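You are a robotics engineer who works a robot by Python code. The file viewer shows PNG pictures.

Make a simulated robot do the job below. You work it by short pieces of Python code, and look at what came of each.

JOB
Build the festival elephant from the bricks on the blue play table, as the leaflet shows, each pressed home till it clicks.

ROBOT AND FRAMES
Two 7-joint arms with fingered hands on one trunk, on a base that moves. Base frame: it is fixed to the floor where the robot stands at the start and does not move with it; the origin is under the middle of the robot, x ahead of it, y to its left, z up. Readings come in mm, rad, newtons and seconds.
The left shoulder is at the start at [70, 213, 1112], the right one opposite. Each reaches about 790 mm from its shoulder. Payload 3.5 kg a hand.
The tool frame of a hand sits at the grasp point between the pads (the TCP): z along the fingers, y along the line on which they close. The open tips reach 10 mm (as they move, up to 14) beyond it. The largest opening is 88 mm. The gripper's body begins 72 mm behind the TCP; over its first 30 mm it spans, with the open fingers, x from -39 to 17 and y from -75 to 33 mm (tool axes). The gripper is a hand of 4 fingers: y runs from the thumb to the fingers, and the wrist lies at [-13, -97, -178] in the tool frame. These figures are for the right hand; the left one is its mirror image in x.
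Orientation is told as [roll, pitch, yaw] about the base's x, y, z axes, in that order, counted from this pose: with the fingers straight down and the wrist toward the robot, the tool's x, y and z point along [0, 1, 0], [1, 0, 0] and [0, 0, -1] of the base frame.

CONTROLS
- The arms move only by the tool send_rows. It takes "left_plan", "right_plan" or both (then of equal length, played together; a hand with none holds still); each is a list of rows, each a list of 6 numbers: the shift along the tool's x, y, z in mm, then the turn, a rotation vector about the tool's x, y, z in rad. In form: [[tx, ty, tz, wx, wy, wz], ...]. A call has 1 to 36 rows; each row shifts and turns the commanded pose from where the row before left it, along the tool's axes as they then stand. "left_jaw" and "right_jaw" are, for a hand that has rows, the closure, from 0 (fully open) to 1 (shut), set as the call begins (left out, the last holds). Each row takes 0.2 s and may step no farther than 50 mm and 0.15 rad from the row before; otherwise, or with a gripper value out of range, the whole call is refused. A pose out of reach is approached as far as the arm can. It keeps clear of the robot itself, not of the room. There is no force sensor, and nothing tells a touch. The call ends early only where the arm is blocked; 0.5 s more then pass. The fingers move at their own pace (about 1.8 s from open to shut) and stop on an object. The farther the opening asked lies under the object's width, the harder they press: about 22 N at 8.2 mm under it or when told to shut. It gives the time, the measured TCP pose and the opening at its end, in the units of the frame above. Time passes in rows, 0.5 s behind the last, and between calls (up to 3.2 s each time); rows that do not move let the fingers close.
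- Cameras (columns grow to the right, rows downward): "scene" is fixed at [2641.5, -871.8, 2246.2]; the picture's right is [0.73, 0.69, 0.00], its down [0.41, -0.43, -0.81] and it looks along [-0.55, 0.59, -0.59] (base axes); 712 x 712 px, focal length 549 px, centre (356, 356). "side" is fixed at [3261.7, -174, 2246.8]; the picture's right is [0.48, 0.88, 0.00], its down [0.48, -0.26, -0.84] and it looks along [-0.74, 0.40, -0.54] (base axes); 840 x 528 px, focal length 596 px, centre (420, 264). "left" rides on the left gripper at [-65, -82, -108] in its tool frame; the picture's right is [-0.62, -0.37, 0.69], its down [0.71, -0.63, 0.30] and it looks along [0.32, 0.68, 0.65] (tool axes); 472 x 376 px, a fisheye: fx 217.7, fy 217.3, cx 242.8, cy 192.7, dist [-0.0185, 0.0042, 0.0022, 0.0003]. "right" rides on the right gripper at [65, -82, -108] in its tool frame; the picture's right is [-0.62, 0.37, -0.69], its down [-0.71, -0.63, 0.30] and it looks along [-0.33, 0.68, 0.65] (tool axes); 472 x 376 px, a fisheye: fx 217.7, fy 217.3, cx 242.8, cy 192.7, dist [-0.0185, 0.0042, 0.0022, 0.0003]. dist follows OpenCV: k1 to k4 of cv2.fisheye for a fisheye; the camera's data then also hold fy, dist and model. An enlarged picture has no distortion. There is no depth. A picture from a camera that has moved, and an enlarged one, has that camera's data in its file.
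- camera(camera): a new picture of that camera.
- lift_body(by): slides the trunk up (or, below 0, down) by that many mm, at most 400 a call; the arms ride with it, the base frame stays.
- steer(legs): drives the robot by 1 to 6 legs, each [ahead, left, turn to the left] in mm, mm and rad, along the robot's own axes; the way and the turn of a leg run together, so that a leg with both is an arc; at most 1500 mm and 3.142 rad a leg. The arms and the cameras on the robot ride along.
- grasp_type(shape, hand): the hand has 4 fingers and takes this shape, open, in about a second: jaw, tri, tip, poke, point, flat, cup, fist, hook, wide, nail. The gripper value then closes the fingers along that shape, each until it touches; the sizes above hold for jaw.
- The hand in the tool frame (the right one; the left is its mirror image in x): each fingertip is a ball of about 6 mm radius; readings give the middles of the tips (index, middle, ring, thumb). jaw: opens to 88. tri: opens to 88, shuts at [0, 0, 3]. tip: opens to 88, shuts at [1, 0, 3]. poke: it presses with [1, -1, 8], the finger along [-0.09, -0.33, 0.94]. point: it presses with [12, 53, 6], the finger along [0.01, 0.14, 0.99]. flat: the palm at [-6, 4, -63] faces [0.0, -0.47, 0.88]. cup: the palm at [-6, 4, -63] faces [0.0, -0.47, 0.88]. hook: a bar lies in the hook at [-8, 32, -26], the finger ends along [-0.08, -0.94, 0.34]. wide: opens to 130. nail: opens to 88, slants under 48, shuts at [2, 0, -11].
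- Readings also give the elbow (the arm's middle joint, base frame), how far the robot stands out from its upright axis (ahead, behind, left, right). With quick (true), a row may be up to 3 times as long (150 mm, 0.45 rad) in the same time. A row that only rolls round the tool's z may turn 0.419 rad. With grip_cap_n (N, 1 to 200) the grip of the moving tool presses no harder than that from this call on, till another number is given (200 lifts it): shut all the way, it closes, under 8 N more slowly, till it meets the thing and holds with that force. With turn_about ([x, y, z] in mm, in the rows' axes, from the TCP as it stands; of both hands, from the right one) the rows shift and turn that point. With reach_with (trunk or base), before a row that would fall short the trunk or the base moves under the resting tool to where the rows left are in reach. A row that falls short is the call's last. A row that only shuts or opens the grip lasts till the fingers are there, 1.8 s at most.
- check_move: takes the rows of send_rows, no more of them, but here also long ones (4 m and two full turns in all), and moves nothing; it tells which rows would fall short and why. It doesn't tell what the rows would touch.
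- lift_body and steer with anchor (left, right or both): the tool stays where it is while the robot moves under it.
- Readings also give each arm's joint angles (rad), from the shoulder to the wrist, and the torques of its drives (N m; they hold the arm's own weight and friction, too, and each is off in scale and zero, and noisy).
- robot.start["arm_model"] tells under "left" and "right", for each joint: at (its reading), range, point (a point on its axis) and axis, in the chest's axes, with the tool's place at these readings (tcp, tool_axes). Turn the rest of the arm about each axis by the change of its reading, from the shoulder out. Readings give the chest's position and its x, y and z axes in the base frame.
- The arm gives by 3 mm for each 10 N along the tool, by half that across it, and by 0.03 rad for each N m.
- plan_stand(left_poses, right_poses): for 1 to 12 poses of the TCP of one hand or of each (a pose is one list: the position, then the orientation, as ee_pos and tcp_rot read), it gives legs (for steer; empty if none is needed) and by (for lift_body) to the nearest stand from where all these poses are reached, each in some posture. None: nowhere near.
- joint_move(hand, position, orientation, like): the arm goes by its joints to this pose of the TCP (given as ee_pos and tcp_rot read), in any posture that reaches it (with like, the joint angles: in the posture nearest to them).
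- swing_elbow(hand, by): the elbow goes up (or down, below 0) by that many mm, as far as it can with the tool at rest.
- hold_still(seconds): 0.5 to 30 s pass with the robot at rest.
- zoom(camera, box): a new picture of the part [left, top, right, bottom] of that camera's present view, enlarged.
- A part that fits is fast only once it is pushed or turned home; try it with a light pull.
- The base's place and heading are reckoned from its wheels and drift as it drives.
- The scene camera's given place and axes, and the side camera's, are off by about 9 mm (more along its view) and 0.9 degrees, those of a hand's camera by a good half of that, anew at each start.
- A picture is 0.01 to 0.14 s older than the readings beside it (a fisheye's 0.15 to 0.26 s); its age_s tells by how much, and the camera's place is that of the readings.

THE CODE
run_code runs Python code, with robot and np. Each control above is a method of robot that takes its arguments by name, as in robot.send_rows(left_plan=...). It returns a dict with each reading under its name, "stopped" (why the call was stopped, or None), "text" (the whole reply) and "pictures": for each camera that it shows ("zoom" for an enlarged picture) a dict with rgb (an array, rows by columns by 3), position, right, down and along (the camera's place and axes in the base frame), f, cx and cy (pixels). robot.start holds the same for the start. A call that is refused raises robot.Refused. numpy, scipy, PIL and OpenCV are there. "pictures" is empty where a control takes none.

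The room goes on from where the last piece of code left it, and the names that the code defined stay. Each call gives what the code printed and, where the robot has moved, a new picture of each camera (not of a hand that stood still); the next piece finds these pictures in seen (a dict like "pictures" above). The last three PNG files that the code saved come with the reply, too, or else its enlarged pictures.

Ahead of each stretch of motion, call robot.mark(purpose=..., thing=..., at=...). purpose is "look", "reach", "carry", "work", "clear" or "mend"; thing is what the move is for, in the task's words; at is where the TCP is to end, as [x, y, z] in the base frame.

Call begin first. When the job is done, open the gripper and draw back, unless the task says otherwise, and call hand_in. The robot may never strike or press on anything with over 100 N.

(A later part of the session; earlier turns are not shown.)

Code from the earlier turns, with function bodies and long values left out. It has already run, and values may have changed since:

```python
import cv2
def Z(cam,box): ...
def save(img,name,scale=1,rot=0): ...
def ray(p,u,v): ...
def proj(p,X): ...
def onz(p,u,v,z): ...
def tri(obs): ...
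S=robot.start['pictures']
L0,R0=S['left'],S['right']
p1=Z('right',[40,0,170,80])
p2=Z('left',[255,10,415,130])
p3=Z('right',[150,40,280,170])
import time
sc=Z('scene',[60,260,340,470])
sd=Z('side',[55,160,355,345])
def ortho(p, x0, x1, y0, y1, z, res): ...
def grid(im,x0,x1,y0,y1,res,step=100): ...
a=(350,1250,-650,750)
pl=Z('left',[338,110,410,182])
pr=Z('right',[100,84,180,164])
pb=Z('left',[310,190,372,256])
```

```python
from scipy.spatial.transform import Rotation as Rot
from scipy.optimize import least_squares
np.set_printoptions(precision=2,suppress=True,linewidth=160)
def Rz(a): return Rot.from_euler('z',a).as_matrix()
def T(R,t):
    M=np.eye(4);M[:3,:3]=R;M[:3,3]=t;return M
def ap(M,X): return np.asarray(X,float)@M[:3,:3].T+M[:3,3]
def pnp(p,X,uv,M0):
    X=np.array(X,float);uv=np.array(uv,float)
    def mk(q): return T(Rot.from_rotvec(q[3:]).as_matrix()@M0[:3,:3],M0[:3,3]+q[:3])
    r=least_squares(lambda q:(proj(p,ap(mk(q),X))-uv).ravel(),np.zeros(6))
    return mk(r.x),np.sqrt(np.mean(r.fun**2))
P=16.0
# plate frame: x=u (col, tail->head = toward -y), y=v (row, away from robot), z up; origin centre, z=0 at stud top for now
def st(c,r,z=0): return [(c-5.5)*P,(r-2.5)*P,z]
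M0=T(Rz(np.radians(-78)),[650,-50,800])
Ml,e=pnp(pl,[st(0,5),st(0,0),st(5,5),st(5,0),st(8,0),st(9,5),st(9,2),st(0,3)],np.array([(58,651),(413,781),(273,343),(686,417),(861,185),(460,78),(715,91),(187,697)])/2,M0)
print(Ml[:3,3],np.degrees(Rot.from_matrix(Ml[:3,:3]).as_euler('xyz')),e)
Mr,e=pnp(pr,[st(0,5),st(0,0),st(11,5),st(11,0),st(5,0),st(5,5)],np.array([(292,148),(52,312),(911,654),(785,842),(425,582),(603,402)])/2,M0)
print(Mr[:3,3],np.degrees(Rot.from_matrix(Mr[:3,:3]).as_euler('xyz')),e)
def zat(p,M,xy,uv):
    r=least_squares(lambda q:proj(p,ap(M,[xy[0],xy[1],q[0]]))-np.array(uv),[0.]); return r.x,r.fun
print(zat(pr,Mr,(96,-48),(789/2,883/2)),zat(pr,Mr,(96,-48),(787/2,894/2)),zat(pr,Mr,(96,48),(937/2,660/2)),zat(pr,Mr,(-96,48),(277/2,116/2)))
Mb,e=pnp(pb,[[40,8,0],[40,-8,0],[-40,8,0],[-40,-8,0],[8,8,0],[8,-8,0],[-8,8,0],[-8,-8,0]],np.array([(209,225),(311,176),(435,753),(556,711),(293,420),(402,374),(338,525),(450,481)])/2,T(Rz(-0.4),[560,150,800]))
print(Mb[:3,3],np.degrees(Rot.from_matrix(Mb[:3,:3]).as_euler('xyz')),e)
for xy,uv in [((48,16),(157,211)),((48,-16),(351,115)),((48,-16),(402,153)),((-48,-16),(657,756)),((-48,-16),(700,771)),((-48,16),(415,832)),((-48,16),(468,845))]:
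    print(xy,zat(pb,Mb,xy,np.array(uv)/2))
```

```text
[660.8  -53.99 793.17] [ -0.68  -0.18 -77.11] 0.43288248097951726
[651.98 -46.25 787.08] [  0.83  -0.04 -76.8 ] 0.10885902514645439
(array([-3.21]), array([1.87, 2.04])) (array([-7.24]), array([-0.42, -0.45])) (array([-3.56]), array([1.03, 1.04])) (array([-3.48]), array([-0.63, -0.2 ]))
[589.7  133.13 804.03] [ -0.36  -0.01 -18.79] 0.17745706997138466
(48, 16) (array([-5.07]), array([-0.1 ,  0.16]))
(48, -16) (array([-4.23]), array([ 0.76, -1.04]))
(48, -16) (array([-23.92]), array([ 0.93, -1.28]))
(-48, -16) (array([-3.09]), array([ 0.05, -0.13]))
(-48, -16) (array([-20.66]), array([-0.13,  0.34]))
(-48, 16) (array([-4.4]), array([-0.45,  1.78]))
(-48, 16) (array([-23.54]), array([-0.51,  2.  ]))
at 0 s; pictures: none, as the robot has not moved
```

```python
sc3=Z('scene',[60,280,340,470])
def corr(p,q):
    p=dict(p); R=Rot.from_rotvec(q[3:6]).as_matrix()
    p['position']=p['position']+q[:3]
    for k in('right','down','along'): p[k]=R@p[k]
    return p
sdk=1/1.5
obs={
'p00':[('L',pl,(441/2,838/2)),('sc',sc3,(218,340)),('sd',sd,(552*sdk,320*sdk))],
'p05':[('L',pl,(19/2,674/2)),('R',pr,(277/2,116/2)),('sc',sc3,(338,301)),('sd',sd,(588*sdk,353*sdk))],
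'pB0':[('R',pr,(789/2,883/2)),('sc',sc3,(218,340)),('sd',sd,(384*sdk,378*sdk))],
'pB5':[('R',pr,(937/2,660/2)),('sc',sc3,(255,357)),('sd',sd,(415*sdk,414*sdk))],
'lfBR':[('L',L0,(322,181)),('R',R0,(107,71)),('sc',sc3,(364,289)),('sd',sd,(640*sdk,340*sdk))],
'lfTR':[('L',L0,(183,98)),('sc',sc3,(404,186)),('sd',sd,(657*sdk,180*sdk))],
'lfTL':[('sc',sc3,(557,86)),('sd',sd,(1007*sdk,65*sdk))],
'baseR':[('R',R0,(148,45)),('sc',sc3,(445,320)),('sd',sd,(721*sdk,411*sdk))],
'baseL':[('sc',sc3,(586,210)),('sd',sd,(1051*sdk,283*sdk))],
'tNR':[('sc',sc3,(13,443)),('sd',sd,(23*sdk,470*sdk))],
'tFR':[('R',R0,(282,130)),('sc',sc3,(268,574)),('sd',sd,(216*sdk,733*sdk))],
'tFL':[('sc',sc3,(699,207)),('sd',sd,(1236*sdk,305*sdk))],
'finR':[('sc',sc3,(431,190)),('sd',sd,(729*sdk,194*sdk))],
'finL':[('sc',sc3,(521,129)),('sd',sd,(937*sdk,124*sdk))],
'red24':[('sc',sc3,(522,283)),('sd',sd,(866*sdk,374*sdk))],
'redpl':[('sc',sc3,(576,249)),('sd',sd,(989*sdk,338*sdk))],
'blue':[('R',R0,(216,209)),('sc',sc3,(130,378)),('sd',sd,(221*sdk,411*sdk))],
'orange':[('L',L0,(322,39)),('R',R0,(246,118)),('sc',sc3,(290,450)),('sd',sd,(359*sdk,557*sdk))],
}
obs['p00'][1]=('sc',sc3,(301,285))
names=list(obs); cams=['L','R','sc','sd']
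X0=np.array([tri([(p,*uv) for c,p,uv in obs[n]])[0] for n in names])
def res(x):
    q=x[:24].reshape(4,6); X=x[24:].reshape(-1,3); r=[]
    for i,n in enumerate(names):
        for c,p,uv in obs[n]:
            r+=list((proj(corr(p,q[cams.index(c)]),X[i])-np.array(uv))/1.0)
    for i in range(4):
        s=0.55 if i<2 else 1
        r+=list(q[i,:3]/(7*s))+list(q[i,3:]/(0.011*s))
    g=lambda n:X[names.index(n)]
    for a,b,d in [('p00','p05',96),('pB0','pB5',96),('p00','pB0',192),('p05','pB5',192)]: r.append((np.linalg.norm(g(a)-g(b))-d)/1)
    for a in['tNR','tFR','tFL','baseL','baseR']: r.append((g(a)[2]-(g('p05')[2]-5))/2)
    r.append((g('lfTL')[2]-g('lfTR')[2])/1)
    return np.array(r)
r=least_squares(res,np.r_[np.zeros(24),X0.ravel()],loss='soft_l1',x_scale=np.r_[np.tile([1,1,1,.002,.002,.002],4),np.ones(X0.size)])
qfix=r.x[:24].reshape(4,6); XP=dict(zip(names,r.x[24:].reshape(-1,3)))
print(qfix*[1,1,1,57.3,57.3,57.3]); 
for n in names: print(n,XP[n],[np.round(proj(corr(p,qfix[cams.index(c)]),XP[n])-np.array(uv),1).tolist() for c,p,uv in obs[n]])
a=(350,1250,-650,750)
save(grid(ortho(corr(sc,qfix[2]),*a,800,1.0),*a,1.0),'a.png')
```

```text
[[-2.17  2.69 -3.6   0.19  0.2  -0.08]
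 [ 1.76 -3.16  2.69 -0.11  0.03 -0.44]
 [ 0.83  0.79  0.39 -0.15  0.4   1.14]
 [ 0.15  0.02  1.03 -0.03 -0.82 -0.04]]
p00 [588.57  31.59 784.51] [[-0.2, 0.2], [-1.1, 0.2], [0.2, -0.3]]
p05 [682.15  52.98 784.17] [[0.3, -0.2], [-0.0, -0.2], [0.1, 0.3], [0.5, 0.2]]
pB0 [ 630.24 -155.19  783.88] [[-0.1, -0.1], [-0.9, 0.0], [-0.7, 0.4]]
pB5 [ 723.73 -134.62  785.36] [[0.2, 0.1], [0.3, 0.2], [0.6, -0.2]]
lfBR [680.12 108.4  783.47] [[-0.4, 0.6], [0.5, 0.5], [0.1, -0.7], [-0.4, 0.5]]
lfTR [ 824.08  144.29 1043.92] [[0.2, -0.1], [-0.0, 0.3], [0.3, -0.3]]
lfTL [ 726.73  550.6  1043.88] [[0.1, 0.2], [-0.1, -0.3]]
baseR [864.37 154.67 780.86] [[-0.2, 1.1], [-0.1, 0.3], [0.3, -0.1]]
baseL [764.92 561.64 779.52] [[-0.2, 1.3], [0.3, -0.6]]
tNR [ 633.82 -509.45  778.2 ] [[0.6, -1.3], [-0.9, 0.4]]
tFR [1181.71 -373.93  779.12] [[-0.6, 1.2], [1.1, 0.1], [-0.6, -0.4]]
tFL [913.09 730.72 778.41] [[0.6, -0.5], [-0.6, 0.0]]
finR [782.65 217.93 988.35] [[-0.0, -0.7], [-0.1, 0.6]]
finL [716.55 465.57 984.44] [[-0.0, -0.6], [-0.1, 0.5]]
red24 [891.13 307.04 797.3 ] [[-0.0, -0.1], [-0.0, 0.1]]
redpl [866.72 453.02 788.91] [[0.0, 0.3], [0.0, -0.2]]
blue [ 640.1  -314.27  796.6 ] [[0.7, 0.4], [-0.1, 0.5], [0.8, -0.4]]
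orange [ 987.76 -222.98  796.2 ] [[-0.1, -0.0], [0.0, -0.4], [-0.6, -0.1], [0.3, 0.3]]
at 0 s; pictures: a.png
```

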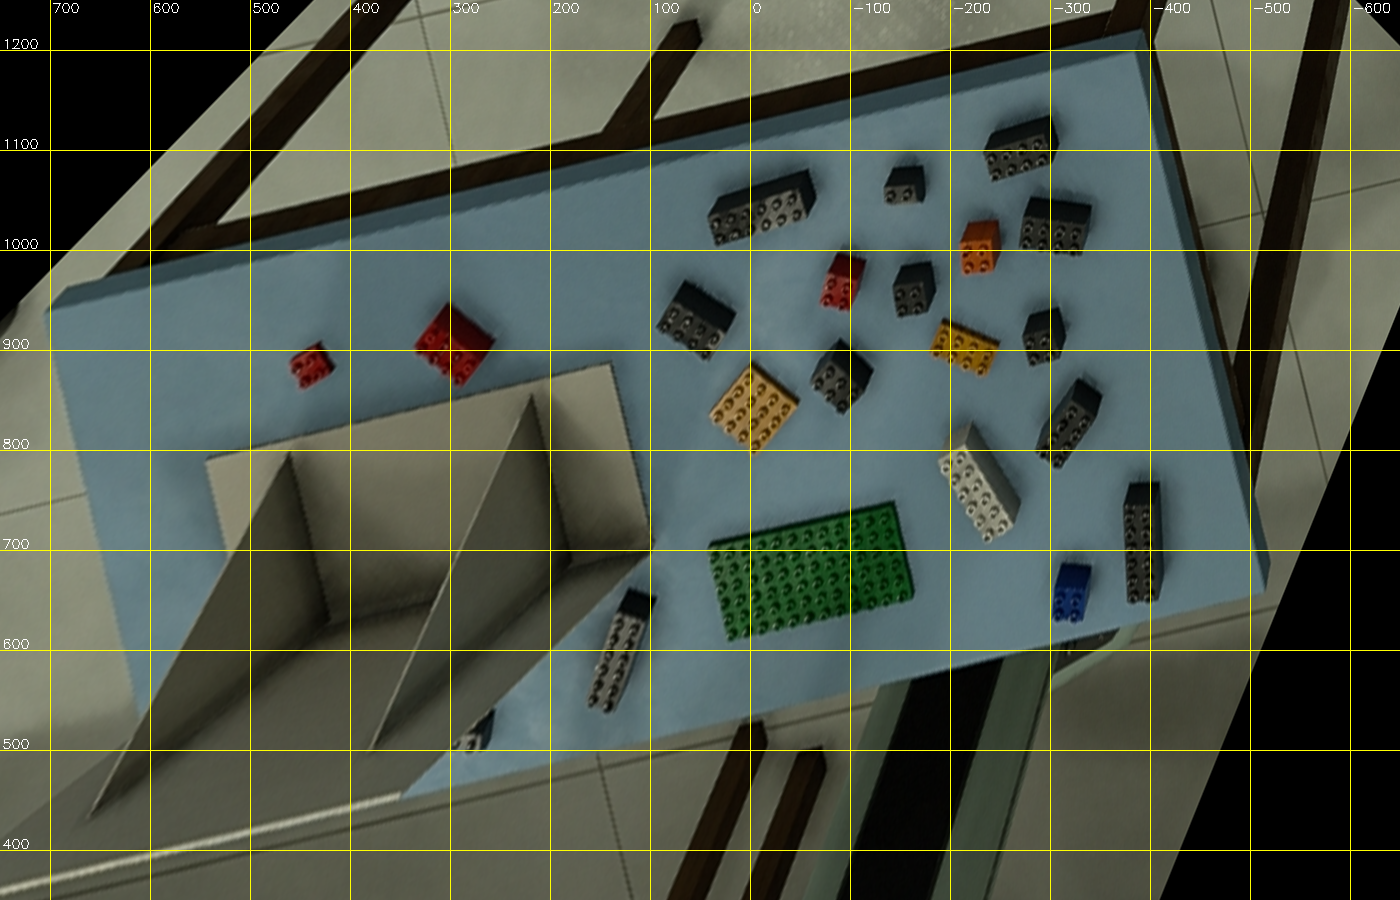

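```python
lib=r'''
import numpy as np, cv2
from scipy.spatial.transform import Rotation as Rot
from scipy.optimize import least_squares
from scipy.ndimage import map_coordinates, gaussian_filter
G=dict(P=16.0,gap=0.1,hb=19.2,hp=6.4,hs=3.8,ro=4.75,ri=2.9,lip=3.5)
class Pc:
    def __init__(s,name,nx,ny,kind,M): s.name,s.nx,s.ny,s.kind,s.M=name,nx,ny,kind,M
    @property
    def h(s): return G['hp'] if s.kind=='plate' else G.get('hbase',G['hp']) if s.kind=='base' else G['hb']
    @property
    def half(s): return s.nx*G['P']/2-G['gap'],s.ny*G['P']/2-G['gap']
    def studs(s):
        P=G['P']
        return np.array([[(i-(s.nx-1)/2)*P,(j-(s.ny-1)/2)*P,s.h] for i in range(1 if s.kind=='slope' else s.nx) for j in range(s.ny)])
    def poly(s):
        a,b=s.half
        prof=[(-a,0),(a,0),(a,G['lip']),(0,s.h),(-a,s.h)] if s.kind=='slope' else [(-a,0),(a,0),(a,s.h),(-a,s.h)]
        return prof,b
    def planes(s):
        prof,b=s.poly(); out=[([0,1,0],b),([0,-1,0],b)]
        for i in range(len(prof)):
            p,q=np.array(prof[i]),np.array(prof[(i+1)%len(prof)]); d=q-p; n=np.array([d[1],-d[0]])/np.hypot(*d)
            out.append(([n[0],0,n[1]],n@p))
        return np.array([o[0] for o in out],float),np.array([o[1] for o in out],float)
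    def samples(s,step=2.5,nc=12):
        prof,b=s.poly(); X=[];Tn=[];K=[]
        E=[]
        for i in range(len(prof)):
            p,q=prof[i],prof[(i+1)%len(prof)]
            E.append(((p[0],-b,p[1]),(p[0],b,p[1])))
            for y in(-b,b): E.append(((p[0],y,p[1]),(q[0],y,q[1])))
        for p,q in E:
            p=np.array(p,float);q=np.array(q,float);L=np.linalg.norm(q-p);n=max(1,int(L/step))
            k=3 if max(p[2],q[2])<1e-6 else 0
            for t in (np.arange(n)+.5)/n: X.append(p+t*(q-p));Tn.append((q-p)/L);K.append(k)
        for c in s.studs():
            for a in np.arange(nc)*2*np.pi/nc:
                e=np.array([np.cos(a),np.sin(a),0]);t=np.array([-e[1],e[0],0])
                X.append(c+G['ri']*e+[0,0,G['hs']]);Tn.append(t);K.append(1)
                X.append(c+G['ro']*e+[0,0,G['hs']]);Tn.append(t);K.append(2)
        return np.array(X),np.array(Tn),np.array(K)
def ap(M,X): return np.asarray(X,float)@M[:3,:3].T+M[:3,3]
def occluded(C,W,pcs,shr=0.25,studs=True):
    occ=np.zeros(len(W),bool)
    for pc in pcs:
        Mi=np.linalg.inv(pc.M); c=ap(Mi,C); w=ap(Mi,W); d=w-c
        N,D=pc.planes(); num=(D-shr)-N@c; den=d@N.T
        with np.errstate(all='ignore'): t=num[None]/den
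        t0=np.where(den<0,t,-np.inf).max(1); t1=np.where(den>0,t,np.inf).min(1)
        occ|=(np.maximum(t0,0)<np.minimum(t1,1))
        if studs:
            S=pc.studs()
            for z in (pc.h+0.3,pc.h+G['hs']*.5,pc.h+G['hs']-0.05):
                with np.errstate(all='ignore'): t=(z-c[2])/d[:,2]
                ok=(t>0)&(t<1)&(np.abs(w[:,2]-z)>0.2)
                if not ok.any(): continue
                q=c[:2]+t[ok,None]*d[ok,:2]
                hit=(np.linalg.norm(q[:,None]-S[None,:,:2],axis=2)<G['ro']+0.3).any(1)
                occ[np.where(ok)[0][hit]]=True
    return occ
'''
open('bl.py','w').write(lib)
exec(lib)
def prep(p):
    if 'I' not in p:
        I=np.sqrt(p['rgb'].astype(np.float32)+6)*12
        p['I']=np.stack([gaussian_filter(I[...,c],0.7) for c in range(3)],0)
    return p['I']
def measure(p,W,Wt,K,w):
    I=prep(p); uv=proj(p,W); t=proj(p,W+0.2*Wt)-uv; t/=np.linalg.norm(t,axis=1)[:,None]+1e-9
    n=np.stack([-t[:,1],t[:,0]],1)   # for circles seen from above: points outward
    s=np.arange(-w-1,w+1.01,0.5)
    prof=0
    for o in(-1,0,1):
        xy=uv[:,None]+s[None,:,None]*n[:,None]+o*t[:,None]-0.5
        prof=prof+np.stack([map_coordinates(I[c],[xy[...,1],xy[...,0]],order=1,mode='nearest') for c in range(3)],-1)/3
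    g=(prof[:,2:]-prof[:,:-2]); s=s[1:-1]
    mag=np.linalg.norm(g,axis=2)
    mag=np.where((K==1)[:,None]&(g.sum(2)<0),0,mag)
    pk=(mag[:,1:-1]>=mag[:,:-2])&(mag[:,1:-1]>mag[:,2:])
    sc=np.where(pk,np.sqrt(mag[:,1:-1])*np.exp(-0.5*(s[1:-1]/(0.8*w))**2),0)
    j=sc.argmax(1)+1; i=np.arange(len(W))
    a,b,c=mag[i,j-1],mag[i,j],mag[i,j+1]
    d=s[j]+0.5*np.clip(0.5*(a-c)/np.minimum(a-2*b+c,-1e-6),-1,1)
    H,Wd=p['rgb'].shape[:2]
    ok=(sc.max(1)>0)&(b>2.5)&(uv[:,0]>3)&(uv[:,1]>3)&(uv[:,0]<Wd-3)&(uv[:,1]<H-3)
    return uv+d[:,None]*n,n,ok,b
OCCS=[]  # spheres/capsules of hand
def vis_samples(p,pc,others,kinds=(0,1,2,3),step=2.5):
    X,Tn,K=pc.samples(step); W=ap(pc.M,X)
    v=~occluded(p['position'],W,[pc]+[o for o in others if o is not pc])&np.isin(K,kinds)
    v&=((W-p['position'])@p['along']>10)
    for (a,b,rad) in p.get('caps',[]):
        for t in np.linspace(0,1,6):
            c=a+t*(b-a)-p['position']; d=W-p['position']; L=np.linalg.norm(d,axis=1); d=d/L[:,None]
            tt=d@c; v&=~((np.linalg.norm(np.cross(d,c),axis=1)<rad)&(tt<L+rad*0.3))
    return X[v],Tn[v],K[v]
def dM(q,c):
    R=Rot.from_rotvec(q[3:6]).as_matrix(); return T(R,c-R@c+q[:3])
def fit(group,views,others=(),sig=(5,5,5,.05,.05,.1),ws=(2.5,1.5,1,.6,.4,.4),kinds=(0,1,2,3),verbose=False):
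    """rigid fit of a group of pieces; ws in mm. sig prior (mm,rad) about start pose"""
    if not isinstance(group,(list,tuple)): group=[group]
    M0=[g.M.copy() for g in group]; c=np.mean([ap(g.M,[0,0,g.h]) for g in group],0); q=np.zeros(6); sig=np.array(sig,float)
    allp=list(group)+[o for o in others if o not in group]
    for w in ws:
        D=[]
        for p in views:
            for g,m in zip(group,M0):
                X,Tn,K=vis_samples(p,g,allp,kinds)
                if len(X)==0: continue
                W=ap(g.M,X); k=np.linalg.norm(proj(p,W[:1]+p['right'])-proj(p,W[:1]))
                m_,n,ok,b=measure(p,W,Tn@g.M[:3,:3].T,K,max(1.5,min(w*k,25)))
                if ok.any(): D.append((p,ap(m,X[ok]),m_[ok],n[ok],np.sqrt(np.minimum(b[ok],15)/15)*np.where(K[ok]==2,.5,1),max(.4,w*k/4),K[ok]))
        if not D: return None
        def rs(q): 
            Mq=dM(q,c); return np.concatenate([((proj(p,ap(Mq,W))-m_)*n).sum(1) for p,W,m_,n,wt,s,K in D])
        wt=np.concatenate([d[4] for d in D]); s=np.concatenate([np.full(len(d[4]),d[5]) for d in D])
        for it in range(5):
            r=rs(q); eps=np.array([1e-2]*3+[1e-4]*3); J=np.stack([(rs(q+np.eye(6)[i]*eps[i])-r)/eps[i] for i in range(6)],1)
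            ww=wt**2/(1+(r/s)**2)**2/(3*s)**2
            A=J.T@(J*ww[:,None])+np.diag(1/sig**2); q=q-np.linalg.solve(A,J.T@(ww*r)+q/sig**2)
        for g,m in zip(group,M0): g.M=dM(q,c)@m
    r=rs(q); inl=np.abs(r)<2*s
    return dict(q=q,n=len(r),inl=float(inl.mean()),rms=float(np.sqrt(np.mean(r[inl]**2))),sd=np.sqrt(np.diag(np.linalg.inv(A))),D=D,A=A,c=c)
def overlay(p,pcs,scale=2,gain=1.0,col=(255,0,255),show=None,kinds=(0,1,3)):
    im=cv2.resize(np.clip(255*(p['rgb']/255.)**(1/gain),0,255).astype(np.uint8),None,fx=scale,fy=scale,interpolation=cv2.INTER_CUBIC)
    for pc in (show or pcs):
        X,Tn,K=vis_samples(p,pc,pcs,kinds)
        if len(X):
            for u,v in proj(p,ap(pc.M,X))*scale:
                if 0<=u<im.shape[1] and 0<=v<im.shape[0]: cv2.circle(im,(int(u),int(v)),1,col,-1)
    return im
def yawof(M): return np.degrees(np.arctan2(M[1,0],M[0,0]))
def desc(M): return np.r_[M[:3,3],np.degrees(Rot.from_matrix(M[:3,:3]).as_euler('xyz'))]
# geometry check on the near 2x6 and the plate
b=Pc('t',6,2,'brick',Mb@T(np.eye(3),[0,0,-23])); f=fit(b,[pb]); print(desc(b.M),f['inl'],f['rms'])
g=Pc('g',12,6,'base',Mr@T(np.eye(3),[0,0,-10])); f=fit(g,[pr],kinds=(1,)); print(desc(g.M),f['inl'],f['rms'])
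save(overlay(pb,[b],gain=1.6,kinds=(0,1,2,3)),'a.png');save(overlay(pr,[g],gain=1.4),'b.png')
```

```text
[589.69 133.08 781.17  -0.1   -0.33 -18.76] 0.7924944812362031 0.39040678512709254
[651.93 -46.45 778.14   0.31   0.3  -76.64] 0.9652777777777778 0.335602858073292
at 0 s; pictures: a.png, b.png
```

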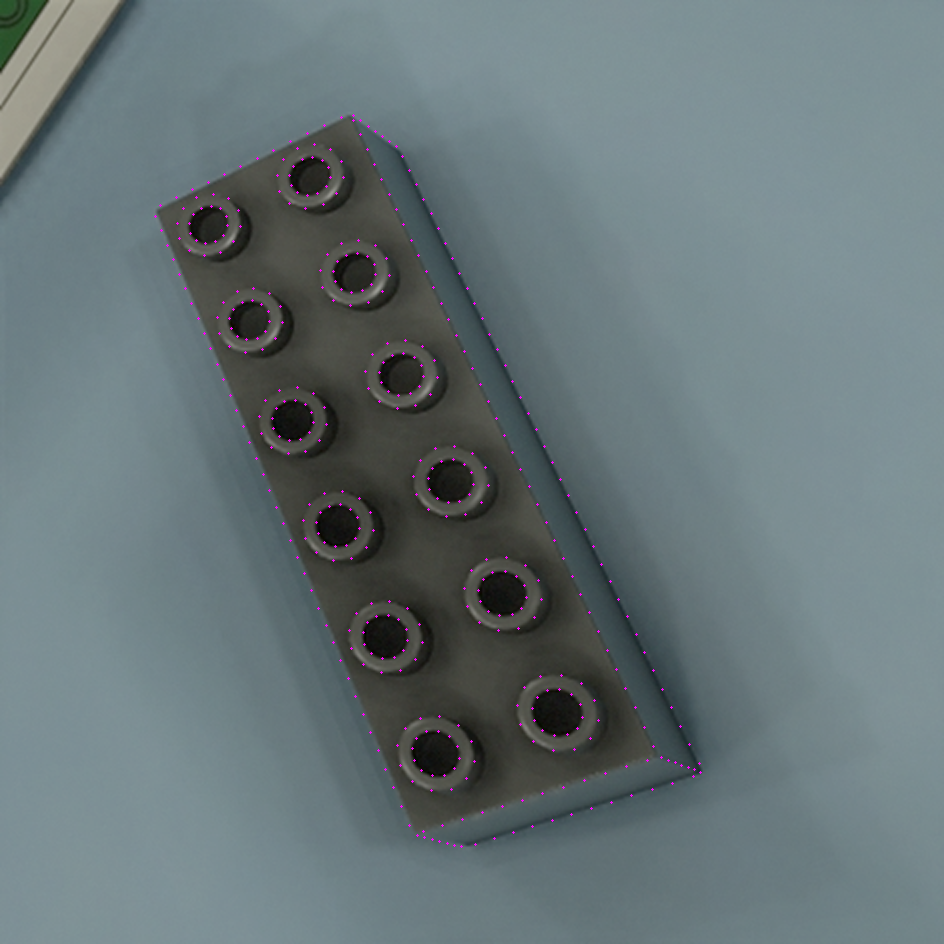

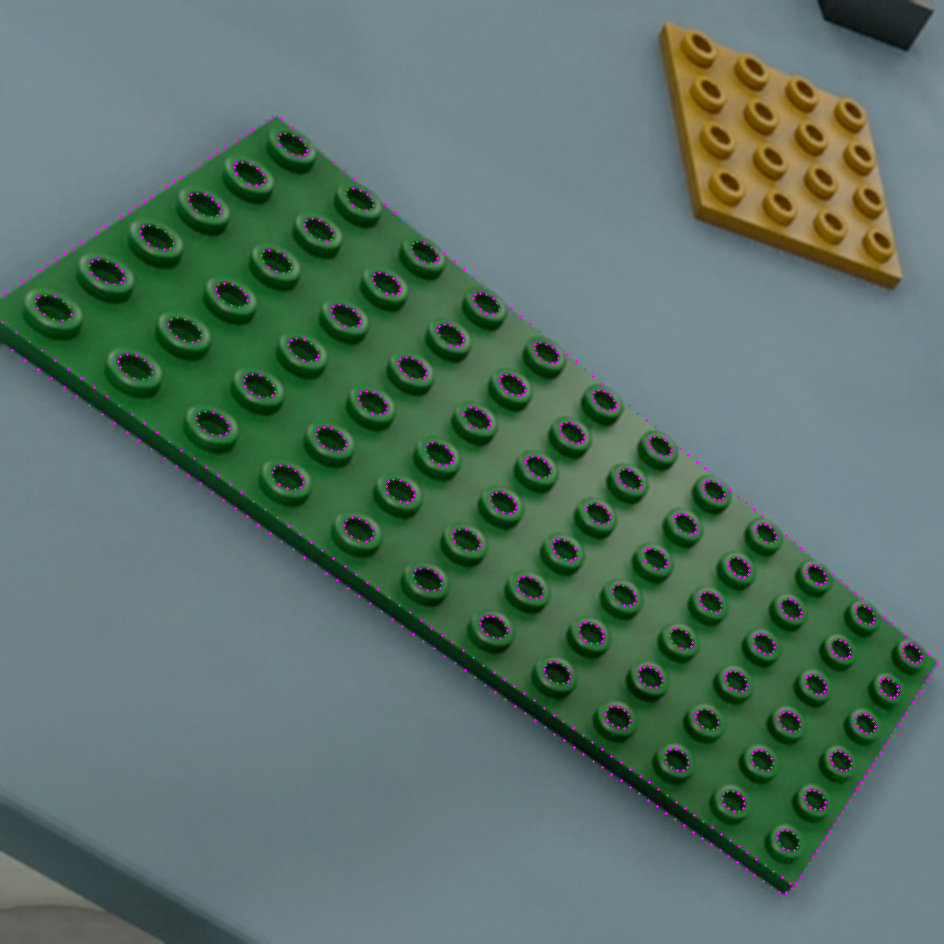

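```python
ZT=778.5
def PM(x,y,yaw,z=None): return T(Rz(np.radians(yaw)),[x,y,ZT if z is None else z])
init=[('A24',4,2,'brick',1086,-268,-69),('B24',4,2,'brick',1011,-302,-97),('C24',4,2,'brick',813,-312,-35),('D24',4,2,'brick',918,60,-123),
('d23',3,2,'brick',861,-86,-131),('a22',2,2,'brick',944,-159,8),('b22',2,2,'brick',898,-290,15),('F26',6,2,'brick',1028,-8,-70),
('R26',6,2,'brick',691,-390,1),('L26',6,2,'brick',587,133,-18.8),('s22',2,2,'slope',1045,-149,183),('white',6,2,'brick',748,-226,30),
('blue',2,2,'brick',640,-316,-3),('orange',2,2,'brick',988,-224,3),('red22',2,2,'brick',952,-86,-10),('y24',4,2,'plate',890,-209,-110),
('y44',4,4,'plate',828,4,45),('red24',4,2,'brick',891,307,-125),('redpl',2,2,'plate',866,453,25),('base',12,6,'base',656,-51,-77)]
PC={n:Pc(n,nx,ny,k,PM(x,y,a)) for n,nx,ny,k,x,y,a in init}
# camera corrections kept in each camera's own axes
def camR(p): return np.stack([p['right'],p['down'],p['along']],1)
CAL={}
for nm,p,q in [('left',L0,qfix[0]),('right',R0,qfix[1]),('scene',S['scene'],qfix[2]),('side',S['side'],qfix[3])]:
    CAL[nm]=np.r_[camR(p).T@q[:3],camR(p).T@q[3:]]
def cc(p,cam,cal=None):
    q=CAL[cam] if cal is None else cal
    raw=p.get('raw') or (p['position'].copy(),camR(p))
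    U,_,Vt=np.linalg.svd(raw[1]);R0_=U@Vt
    o=dict(p); o['raw']=raw; o['cam']=cam; R=R0_@Rot.from_rotvec(q[3:]).as_matrix()
    o['position']=raw[0]+R0_@q[:3]; o['right'],o['down'],o['along']=R.T
    return o
CUR={k:S[k] for k in S}
def snap(cam,W,margin=1.15,minpx=None):
    p=cc(CUR[cam],cam); W=np.atleast_2d(W); uv=proj(p,W)
    H,Wd=p['rgb'].shape[:2]
    lo,hi=uv.min(0),uv.max(0); c=(lo+hi)/2; r=max((hi-lo).max()/2*margin,(minpx or Wd/6)/2)
    box=[max(0,c[0]-r),max(0,c[1]-r),min(Wd,c[0]+r),min(H,c[1]+r)]
    return cc(Z(cam,[int(round(b)) for b in box]),cam)
def corners(pc,m=0):
    a,b=pc.half; return ap(pc.M,[[sx*(a+m),sy*(b+m),z] for sx in(-1,1) for sy in(-1,1) for z in(0,pc.h+4)])
p=cc(L0,'left'); print(onz(p,296,316,ZT+19))
ps=snap('left',onz(p,296,316,ZT+19))
vs=[snap('scene',np.vstack([corners(PC[n]) for n in ns])) for ns in (['A24','B24','C24','a22','b22','s22','orange','y24','red22'],['R26','blue','white','C24'],['D24','F26','y44','d23','red22'],['red24','redpl'],['base','L26'])]
for n,pc in PC.items():
    f=fit(pc,vs,list(PC.values()),sig=(6,6,.3,.002,.002,.15),ws=(5,4,3,2,1.5,1),kinds=(0,3))
    print(n,desc(pc.M),round(f['inl'],2))
save(np.hstack([overlay(v,list(PC.values()),1,gain=1.5) for v in vs[:2]]),'a.png')
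save(np.hstack([overlay(v,list(PC.values()),1,gain=1.5) for v in vs[2:4]]),'b.png')
save(ps['rgb'],'c.png',1.5)
```

```text
[502.58 294.13 797.5 ]
A24 [1089.7  -265.86  778.47    0.02    0.01  -72.76] 0.92
B24 [1011.25 -300.59  778.47    0.01    0.    -97.88] 0.95
C24 [ 812.3  -314.23  778.48   -0.     -0.01  -35.15] 0.85
D24 [ 916.38   61.35  778.48   -0.     -0.01 -122.19] 0.93
d23 [ 859.73  -85.03  778.48    0.      0.   -133.56] 0.94
a22 [ 947.92 -157.94  778.48    0.01   -0.01    8.22] 0.8
b22 [ 899.49 -289.48  778.49   -0.01    0.01   13.89] 0.78
F26 [1029.57   -5.    778.47   -0.02   -0.02  -72.38] 0.93
R26 [ 692.74 -389.28  778.48    0.     -0.01    2.23] 0.86
L26 [582.6  133.23 778.51  -0.     0.   -17.91] 0.62
s22 [1045.24 -148.6   778.49   -0.     -0.01 -176.52] 0.87
white [ 748.51 -226.88  778.49    0.03    0.     31.25] 0.81
blue [ 642.55 -317.12  778.48    0.      0.     -5.98] 0.83
orange [ 990.25 -225.01  778.48    0.     -0.      2.79] 0.72
red22 [955.2  -86.38 778.48   0.     0.   -14.41] 0.95
y24 [ 888.41 -209.25  778.5     0.     -0.01 -112.28] 0.74
y44 [826.27   1.62 778.48  -0.    -0.02  50.45] 0.83
red24 [ 892.52  305.66  778.48   -0.01   -0.   -128.99] 0.92
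redpl [863.37 454.89 778.51  -0.    -0.    28.65] 0.71
base [655.51 -50.74 778.48   0.03   0.01 -77.31] 0.86
at 0 s; pictures: a.png, b.png, c.png
```

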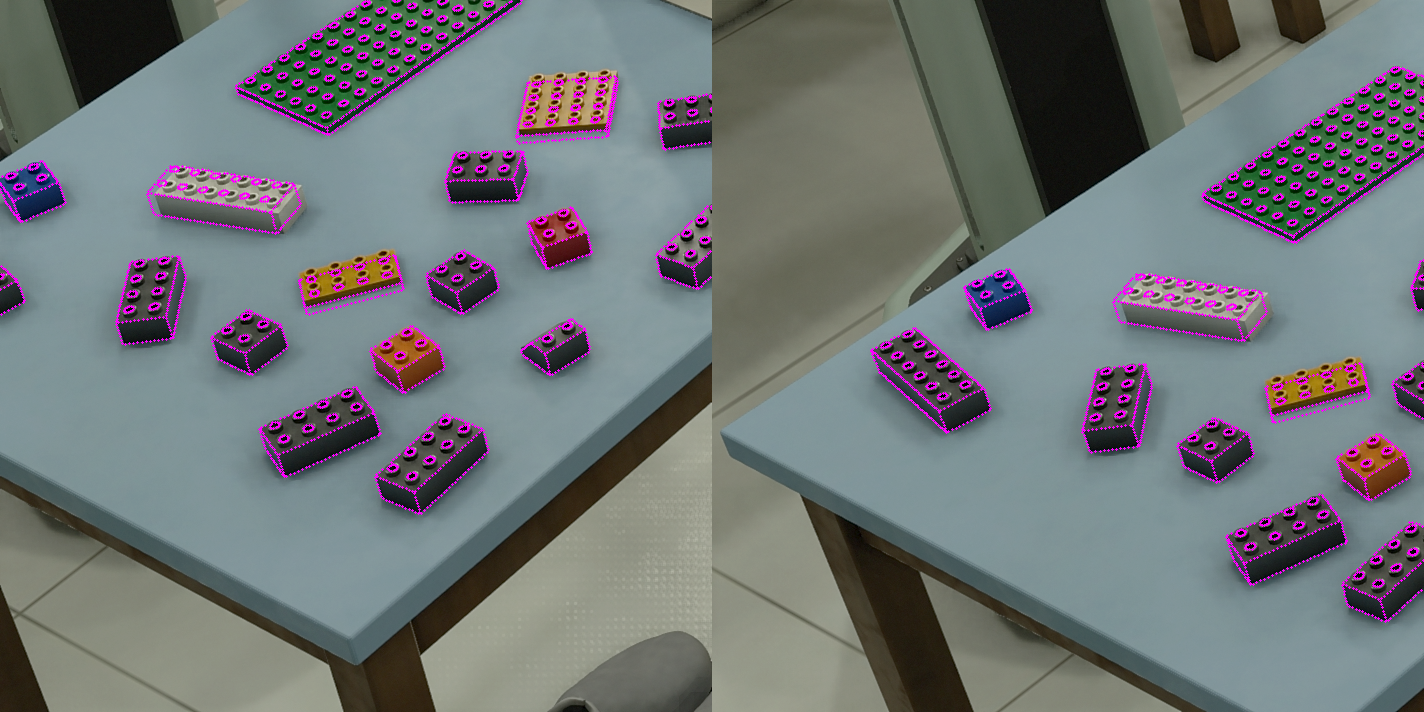

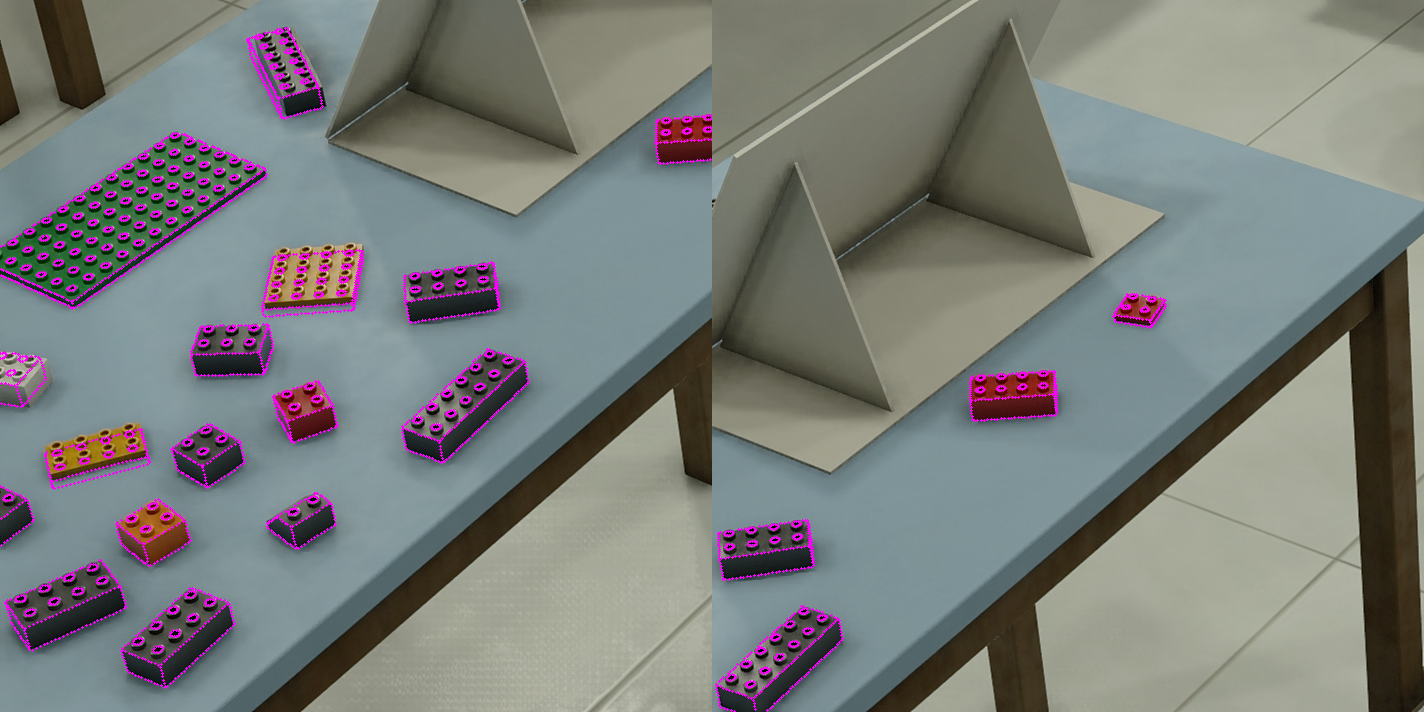

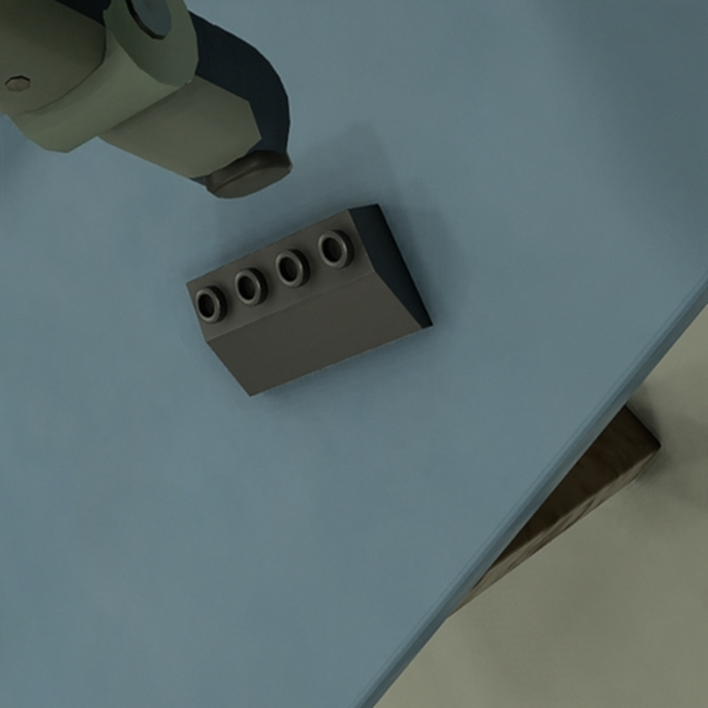

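```python
def score(pc,views,others,M,cache):
    s=0;n=0
    for p,(X,Tn,K) in zip(views,cache):
        if len(X)==0: continue
        I=prep(p)
        if 'gx' not in p:
            p['gx']=np.gradient(I,axis=2);p['gy']=np.gradient(I,axis=1)
        W=ap(M,X);uv=proj(p,W);t=proj(p,W+0.2*Tn@M[:3,:3].T)-uv;t/=np.linalg.norm(t,axis=1)[:,None]+1e-9
        H,Wd=I.shape[1:]; u=np.floor(uv[:,0]).astype(int);v=np.floor(uv[:,1]).astype(int); ok=(u>=0)&(v>=0)&(u<Wd)&(v<H)
        u=u[ok];v=v[ok];t=t[ok]
        g=-t[:,1]*p['gx'][:,v,u]+t[:,0]*p['gy'][:,v,u]
        m=np.linalg.norm(g,axis=0); m=np.where((K[ok]==1)&(g.sum(0)<0),-m,m)
        s+=(np.sign(m)*np.sqrt(np.abs(m))).sum();n+=ok.sum()
    return s/max(n,20)
def coarse(group,views,others=(),r=8,st=1.0,ang=(0,),rz=(0,),kinds=(0,1,3)):
    if not isinstance(group,(list,tuple)): group=[group]
    allp=list(group)+[o for o in others if o not in group]
    caches=[[vis_samples(p,pc,allp,kinds) for p in views] for pc in group]; best=(-1,None); c=np.mean([g.M[:3,3] for g in group],0)
    wts=[sum(len(x[0]) for x in ca) for ca in caches]
    for a in ang:
      for dz in rz:
        for dx in np.arange(-r,r+.01,st):
            for dy in np.arange(-r,r+.01,st):
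                D=dM(np.array([dx,dy,dz,0,0,np.radians(a)]),c); s=sum(w*score(pc,views,others,D@pc.M,ca) for pc,ca,w in zip(group,caches,wts))/max(1,sum(wts))
                if s>best[0]: best=(s,D,(dx,dy,dz,a))
    for pc in group: pc.M=best[1]@pc.M
    return best[0],best[2]
FLAT=(3,3,.2,.002,.002,.05)
for n in ['y24','y44','white','L26','orange','blue','redpl']:
    print(n,coarse(PC[n],vs,list(PC.values()),r=10,st=1,ang=(-3,0,3)))
    f=fit(PC[n],vs,list(PC.values()),sig=FLAT,ws=(1.5,1,1),kinds=(0,1,3)); print(desc(PC[n].M),f['inl'])
A_,B_=onz(ps,209/1.5,303/1.5,ZT+23),onz(ps,335/1.5,248/1.5,ZT+23); d=(B_-A_); print(A_,B_,np.linalg.norm(d))
low=onz(ps,340/1.5,360/1.5,ZT+3); n_=np.array([d[1],-d[0],0]);n_/=np.linalg.norm(n_); n_*=np.sign(n_@(low-A_))
c=(A_+B_)/2+8*n_
PC['s24']=Pc('s24',2,4,'slope',PM(c[0],c[1],np.degrees(np.arctan2(n_[1],n_[0]))))
f=fit(PC['s24'],[ps],sig=(3,3,3,.002,.002,.05));print(desc(PC['s24'].M),f['inl'])
# ---- arm model
AM=robot.start['arm_model']
def fk(h,q,pts=False):
    m=AM[h]; M=np.eye(4); Pts=[];Ax=[]
    for i in range(7):
        a=np.array(m['axis'][i]);a=a/np.linalg.norm(a);p=np.array(m['point'][i])
        Pts.append(ap(M,p));Ax.append(M[:3,:3]@a)
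        R=cv2.Rodrigues(a*(q[i]-m['at'][i]))[0]; M=M@T(R,p-R@p)
    Mt=M@T(np.array(m['tool_axes']).T,m['tcp'])
    return (Mt,np.array(Pts),np.array(Ax)) if pts else Mt
R00=np.array([[0,1,0],[1,0,0],[0,0,-1.]]).T
def pose(pos,rpy): return T(Rot.from_euler('xyz',rpy).as_matrix()@R00,pos)
def ik(h,Mc,q0,marg=0.05,it=60):
    lo,hi=np.array(AM[h]['range']).T; lo=lo+marg;hi=hi-marg; q=np.clip(np.array(q0,float),lo,hi)
    for _ in range(it):
        M,Pt,Ax=fk(h,q,True); e=np.r_[(Mc[:3,3]-M[:3,3])/200,cv2.Rodrigues(Mc[:3,:3]@M[:3,:3].T)[0].ravel()]
        if np.linalg.norm(e)<2e-3: break
        J=np.vstack([np.cross(Ax,M[:3,3]-Pt).T/200,Ax.T]); fr=np.ones(7,bool)
        for k in range(3):
            Jf=J*fr; dq=Jf.T@np.linalg.solve(Jf@Jf.T+1e-3*np.eye(6),e)
            bad=((q<=lo+1e-6)&(dq<0))|((q>=hi-1e-6)&(dq>0))
            if not bad.any(): break
            fr&=~bad
        q=np.clip(q+dq*min(1,0.3/np.abs(dq).max()),lo,hi)
    return q,np.linalg.norm(e)
for h in('left','right'):
    M,Pt,Ax=fk(h,AM[h]['at'],True); print(np.linalg.norm(Pt[3]-Pt[1]),np.linalg.norm(Pt[5]-Pt[3]),ap(np.linalg.inv(M),Pt[4:]))
    print(max(np.linalg.norm((lambda P_:P_[5]-P_[1])(fk(h,[2,.5,.5,e,0,0,0],True)[1])) for e in np.arange(.04,1,.05)))
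z1=Z('scene',[40,160,220,400]); save(z1['rgb'],'a.png',1.3)
```

```text
y24 (np.float64(4.989032241786762), (np.float64(-7.0), np.float64(3.0), 0, 0))
[ 881.24 -206.25  778.5    -0.01   -0.02 -112.26] 0.7142857142857143
y44 (np.float64(5.445114725113279), (np.float64(-7.0), np.float64(5.0), 0, 0))
[820.21   6.6  778.47   0.02  -0.02  50.49] 0.7048853439680958
white (np.float64(5.046371346813855), (np.float64(4.0), np.float64(3.0), 0, 0))
[ 753.32 -223.95  778.49    0.05    0.04   31.25] 0.7704752275025278
L26 (np.float64(4.079399973621733), (np.float64(8.0), np.float64(1.0), 0, 0))
[590.57 134.89 778.51  -0.    -0.01 -18.25] 0.7415730337078652
orange (np.float64(4.864493820634722), (np.float64(0.0), np.float64(0.0), 0, 3))
[ 990.   -224.89  778.48    0.01    0.      4.85] 0.8705357142857143
blue (np.float64(4.8326181362920355), (np.float64(-1.0), np.float64(0.0), 0, 0))
[ 641.59 -316.86  778.48    0.01    0.     -5.92] 0.7947761194029851
redpl (np.float64(4.999255513276192), (np.float64(-1.0), np.float64(1.0), 0, 3))
[862.41 455.49 778.51  -0.    -0.    31.97] 0.8067226890756303
[512.07 324.64 801.5 ] [504.95 277.47 801.5 ] 47.70574919558909
[501.02 304.92 776.08  -0.     0.03 171.72] 0.8497854077253219
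296.5758419022021 286.27834357492014 [[  11.26 -150.7  -226.01]
 [  12.59  -96.79 -177.89]
 [  12.62  -63.76 -133.96]]
591.9392386565816
296.4782791369378 275.5214329231031 [[ -10.36 -147.83 -229.02]
 [ -12.6   -96.84 -177.81]
 [ -12.67  -63.73 -133.87]]
591.8154876910763
at 0 s; pictures: a.png
```

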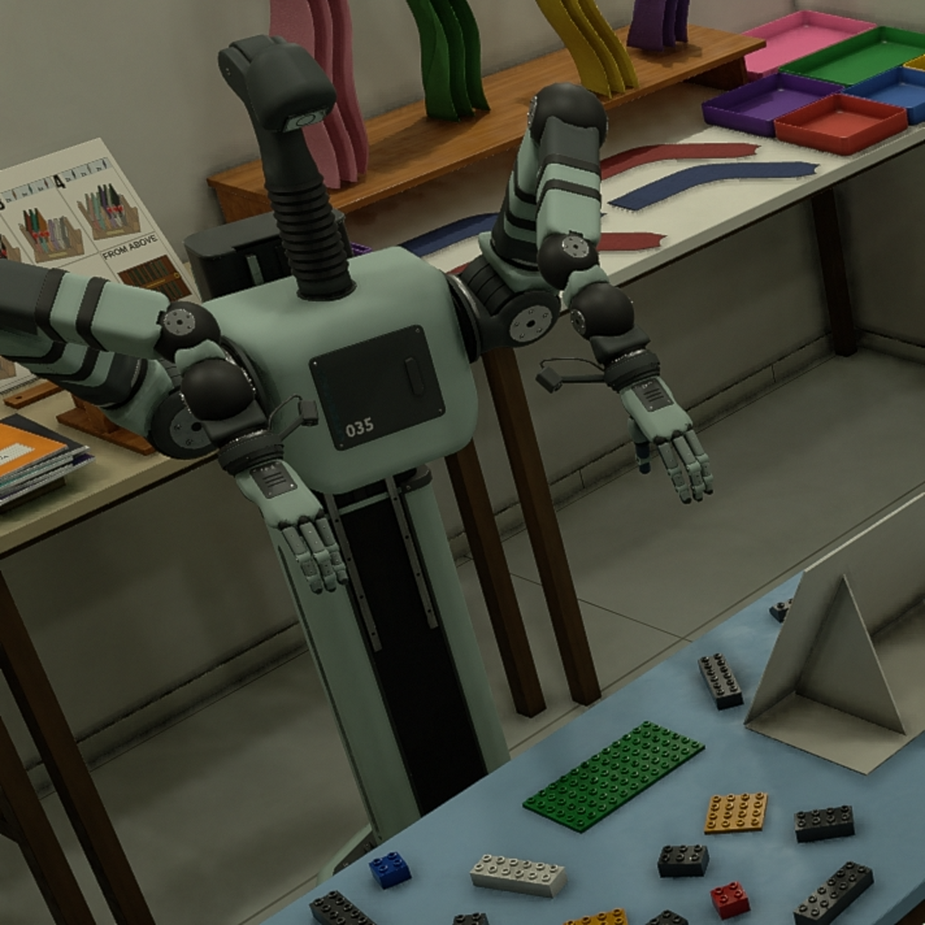

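```python
z1c=cc(z1,'scene')
def ony(p,u,v,y=0):
    d=ray(p,u,v); return p['position']+d*(y-p['position'][1])/d[1]
for nm,uv in [('chest plate',(377,390)),('chest bottom',(378,478)),('col top',(365,502)),('col low',(445,790)),('neck',(326,290))]: print(nm,ony(z1c,uv[0]/1.3,uv[1]/1.3))
def chestM(x,y,hd,z): return T(Rz(hd),[x+6.6*np.cos(hd),y+6.6*np.sin(hd),z])
HD=np.radians(13.0)
ea=np.array([np.cos(HD),np.sin(HD),0]);eb=np.array([-np.sin(HD),np.cos(HD),0]);O=np.array([634,-509,0.])
ab=lambda X:np.array([(X-O)@ea,(X-O)@eb])
for n,pc in PC.items(): print(n,ab(pc.M[:3,3]),round(yawof(pc.M)-13,1))
rng=np.random.default_rng(0)
SEEDS={h:[AM[h]['at'],[2.2,1.0,.8,1.5,.5,0,0],[1.5,1.2,1.0,1.5,0,0,0],[1.0,.8,0,1.5,0,.5,0],[2.0,1.5,1.5,1.2,0,0,0],[.8,.5,-.5,1.2,0,0,1],[2.5,.8,.5,1.,0,0,-1]] for h in AM}
def reach(h,C,M):
    Mc=np.linalg.inv(C)@M
    if np.linalg.norm(ap(Mc,[-12.6 if h=='right' else 12.6,-96.8,-177.9])-np.array(AM[h]['point'][1]))>592: return None
    for s in SEEDS[h]:
        q,e=ik(h,Mc,s,marg=.08,it=40)
        if e<3e-3: return q
t0=time.time()
for cz in(1000,1111,1200):
  c=O+ea*-230+eb*420; C=chestM(c[0],c[1],HD,cz)
  for n in['base','A24','B24','F26','D24','R26','L26']:
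    X=PC[n].M[:3,3]+[0,0,15]
    print(cz,n,''.join('#' if reach('right',C,pose(X,[0,0,HD+np.radians(a)])) is not None else '.' for a in range(-90,151,15)))
print(time.time()-t0)
```

```text
chest plate [ 115.86   -0.   1073.68]
chest bottom [ 24.49   0.   915.89]
col top [-53.01   0.   850.12]
col low [-99.26   0.   339.57]
neck [  45.2     0.   1184.67]
A24 [498.72 134.4 ] -85.8
B24 [414.46 118.21] -110.9
C24 [217.54 149.66] -48.1
D24 [403.44 492.21] -135.2
d23 [315.32 362.33] -146.6
a22 [384.85 271.44] -4.8
b22 [308.07 154.17] 0.9
F26 [498.81 402.1 ] -85.4
R26 [ 84.16 103.44] -10.8
L26 [102.52 637.16] -31.3
s22 [481.77 258.66] -189.5
white [180.38 250.9 ] 18.2
blue [ 50.61 185.51] -18.9
orange [410.78 196.75] -8.1
red22 [408.03 339.53] -27.4
y24 [309.01 239.37] -125.3
y44 [297.42 460.5 ] 37.5
red24 [435.15 735.63] -142.0
redpl [439.52 888.39] 19.0
base [124.04 441.68] -90.3
s24 [ 53.52 822.97] 158.7
1000 base .....############
1000 A24 ...#####.........
1000 B24 ############.....
1000 F26 .......#.........
1000 D24 .....#######.....
1000 R26 .........########
1000 L26 .........#######.
1111 base ......###########
1111 A24 ....###..........
1111 B24 ###########......
1111 F26 .................
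1111 D24 .....######......
1111 R26 #.......#########
1111 L26 ........#######..
1200 base .....############
1200 A24 .................
1200 B24 .#########.......
1200 F26 .................
1200 D24 ......####.......
1200 R26 #################
1200 L26 .......########..
11.262971639633179
at 0 s; pictures: none, as the robot has not moved
```

```python
def rodb(a,th):
    K=np.array([[0,-a[2],a[1]],[a[2],0,-a[0]],[-a[1],a[0],0]])
    return np.eye(3)+np.sin(th)[:,None,None]*K+(1-np.cos(th))[:,None,None]*(K@K)
def fkb(h,q):
    m=AM[h];n=len(q);R=np.tile(np.eye(3),(n,1,1));t=np.zeros((n,3));Pt=[];Ax=[]
    for i in range(7):
        a=np.array(m['axis'][i]);a=a/np.linalg.norm(a);p=np.array(m['point'][i])
        Pt.append(R@p+t);Ax.append(R@a);Ri=rodb(a,q[:,i]-m['at'][i])
        t=t+np.einsum('nij,nj->ni',R,p-Ri@p);R=R@Ri
    return R@np.array(m['tool_axes']).T,R@np.array(m['tcp'])+t,np.stack(Pt,1),np.stack(Ax,1)
def ikb(h,Ms,q0,marg=.1,it=45):
    lo,hi=np.array(AM[h]['range']).T;lo=lo+marg;hi=hi-marg;lo[3]=max(lo[3],.35);q=np.clip(q0,lo,hi)
    for _ in range(it):
        R,t,Pt,Ax=fkb(h,q);e=np.c_[(Ms[:,:3,3]-t)/200,Rot.from_matrix(Ms[:,:3,:3]@R.transpose(0,2,1)).as_rotvec()]
        J=np.concatenate([np.cross(Ax,t[:,None]-Pt)/200,Ax],2).transpose(0,2,1);fr=np.ones(q.shape,bool)
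        for k in range(2):
            Jf=J*fr[:,None];dq=np.einsum('nji,nj->ni',Jf,np.linalg.solve(Jf@Jf.transpose(0,2,1)+1e-3*np.eye(6),e[...,None])[...,0])
            fr&=~(((q<=lo+1e-6)&(dq<0))|((q>=hi-1e-6)&(dq>0)))
        q=np.clip(q+dq*np.minimum(1,.35/(np.abs(dq).max(1)+1e-9))[:,None],lo,hi)
    return q,np.linalg.norm(e,axis=1),Pt
def chestd(X):
    d=np.maximum(np.abs(X-[10,0,-60])-[105,150,135],0);return np.linalg.norm(d,axis=-1)
def feas(h,Ms,seeds=None):
    Ms=np.array(Ms);seeds=np.array(seeds or [AM[h]['at'],[2.2,1.0,.8,1.5,.5,0,0],[1.5,1.5,1.3,1.5,0,0,0]]);n=len(Ms);k=len(seeds)
    MM=np.repeat(Ms,k,0);q,e,Pt=ikb(h,MM,np.tile(seeds,(n,1)));sx=1 if h=='right' else -1
    cam=np.einsum('nij,j->ni',MM[:,:3,:3],[65*sx,-82,-108])+MM[:,:3,3]
    ok=(e<4e-3)&(chestd(Pt[:,4:]).min(1)>55)&(chestd(cam)>35)&(Pt[:,3,2]>MM[:,2,3]+120)
    return ok.reshape(n,k).any(1),q.reshape(n,k,7),ok.reshape(n,k)
t0=time.time()
angs=list(range(-120,196,15)); print(' '*16+''.join('|' if a%90==0 else ' ' for a in angs))
for dz in(-200,-310,-420):
  for x in(300,360,420,500,600,680):
    row=[]
    for y in(150,0,-150,-300):
        ok=feas('right',[pose([x,y,dz],[0,0,np.radians(a)]) for a in angs])[0]
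        row.append(''.join('#' if o else '.' for o in ok))
    print('dz',dz,'x',x,'  ',' '.join(row))
print(time.time()-t0)
```

```text
|     |     |     | 
dz -200 x 300    ...........#########.. ..............######.. ###............#####.# #...........##########
dz -200 x 360    ..........#########... ......##############.# #####........######### ###.......############
dz -200 x 420    .........#########.... ......###############. ###################### ######################
dz -200 x 500    .........########..... ......##############.. .##################### ######################
dz -200 x 600    ..........###......... ......##########...... ....############...... ###############.......
dz -200 x 680    ...................... ........#####......... .....########......... ...#########..........
dz -310 x 300    ...........########... ............########.# #####.........######.# ##.........###########
dz -310 x 360    ..........#########... ........############## #######....########### #####....#############
dz -310 x 420    .........#########.... ......###############. ###################### ######################
dz -310 x 500    .......#########...... ......##############.. .##################### ######################
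dz -310 x 600    ..........##.......... .....##########....... ....############...... ###############.......
dz -310 x 680    ...................... ........####.......... .....########......... ...########...........
dz -420 x 300    .......############... .......############### #####.################ ######################
dz -420 x 360    ......############.... ......###############. ###################### ######################
dz -420 x 420    .......##########..... .......#############.. ###################### ######################
dz -420 x 500    ........#######....... ......############.... ..##################.# ###################.##
dz -420 x 600    ...................... ......########........ ....##########........ ..###########.........
dz -420 x 680    ...................... ...................... ......#####........... .....#####............
5.870208978652954
at 0 s; pictures: none, as the robot has not moved
```

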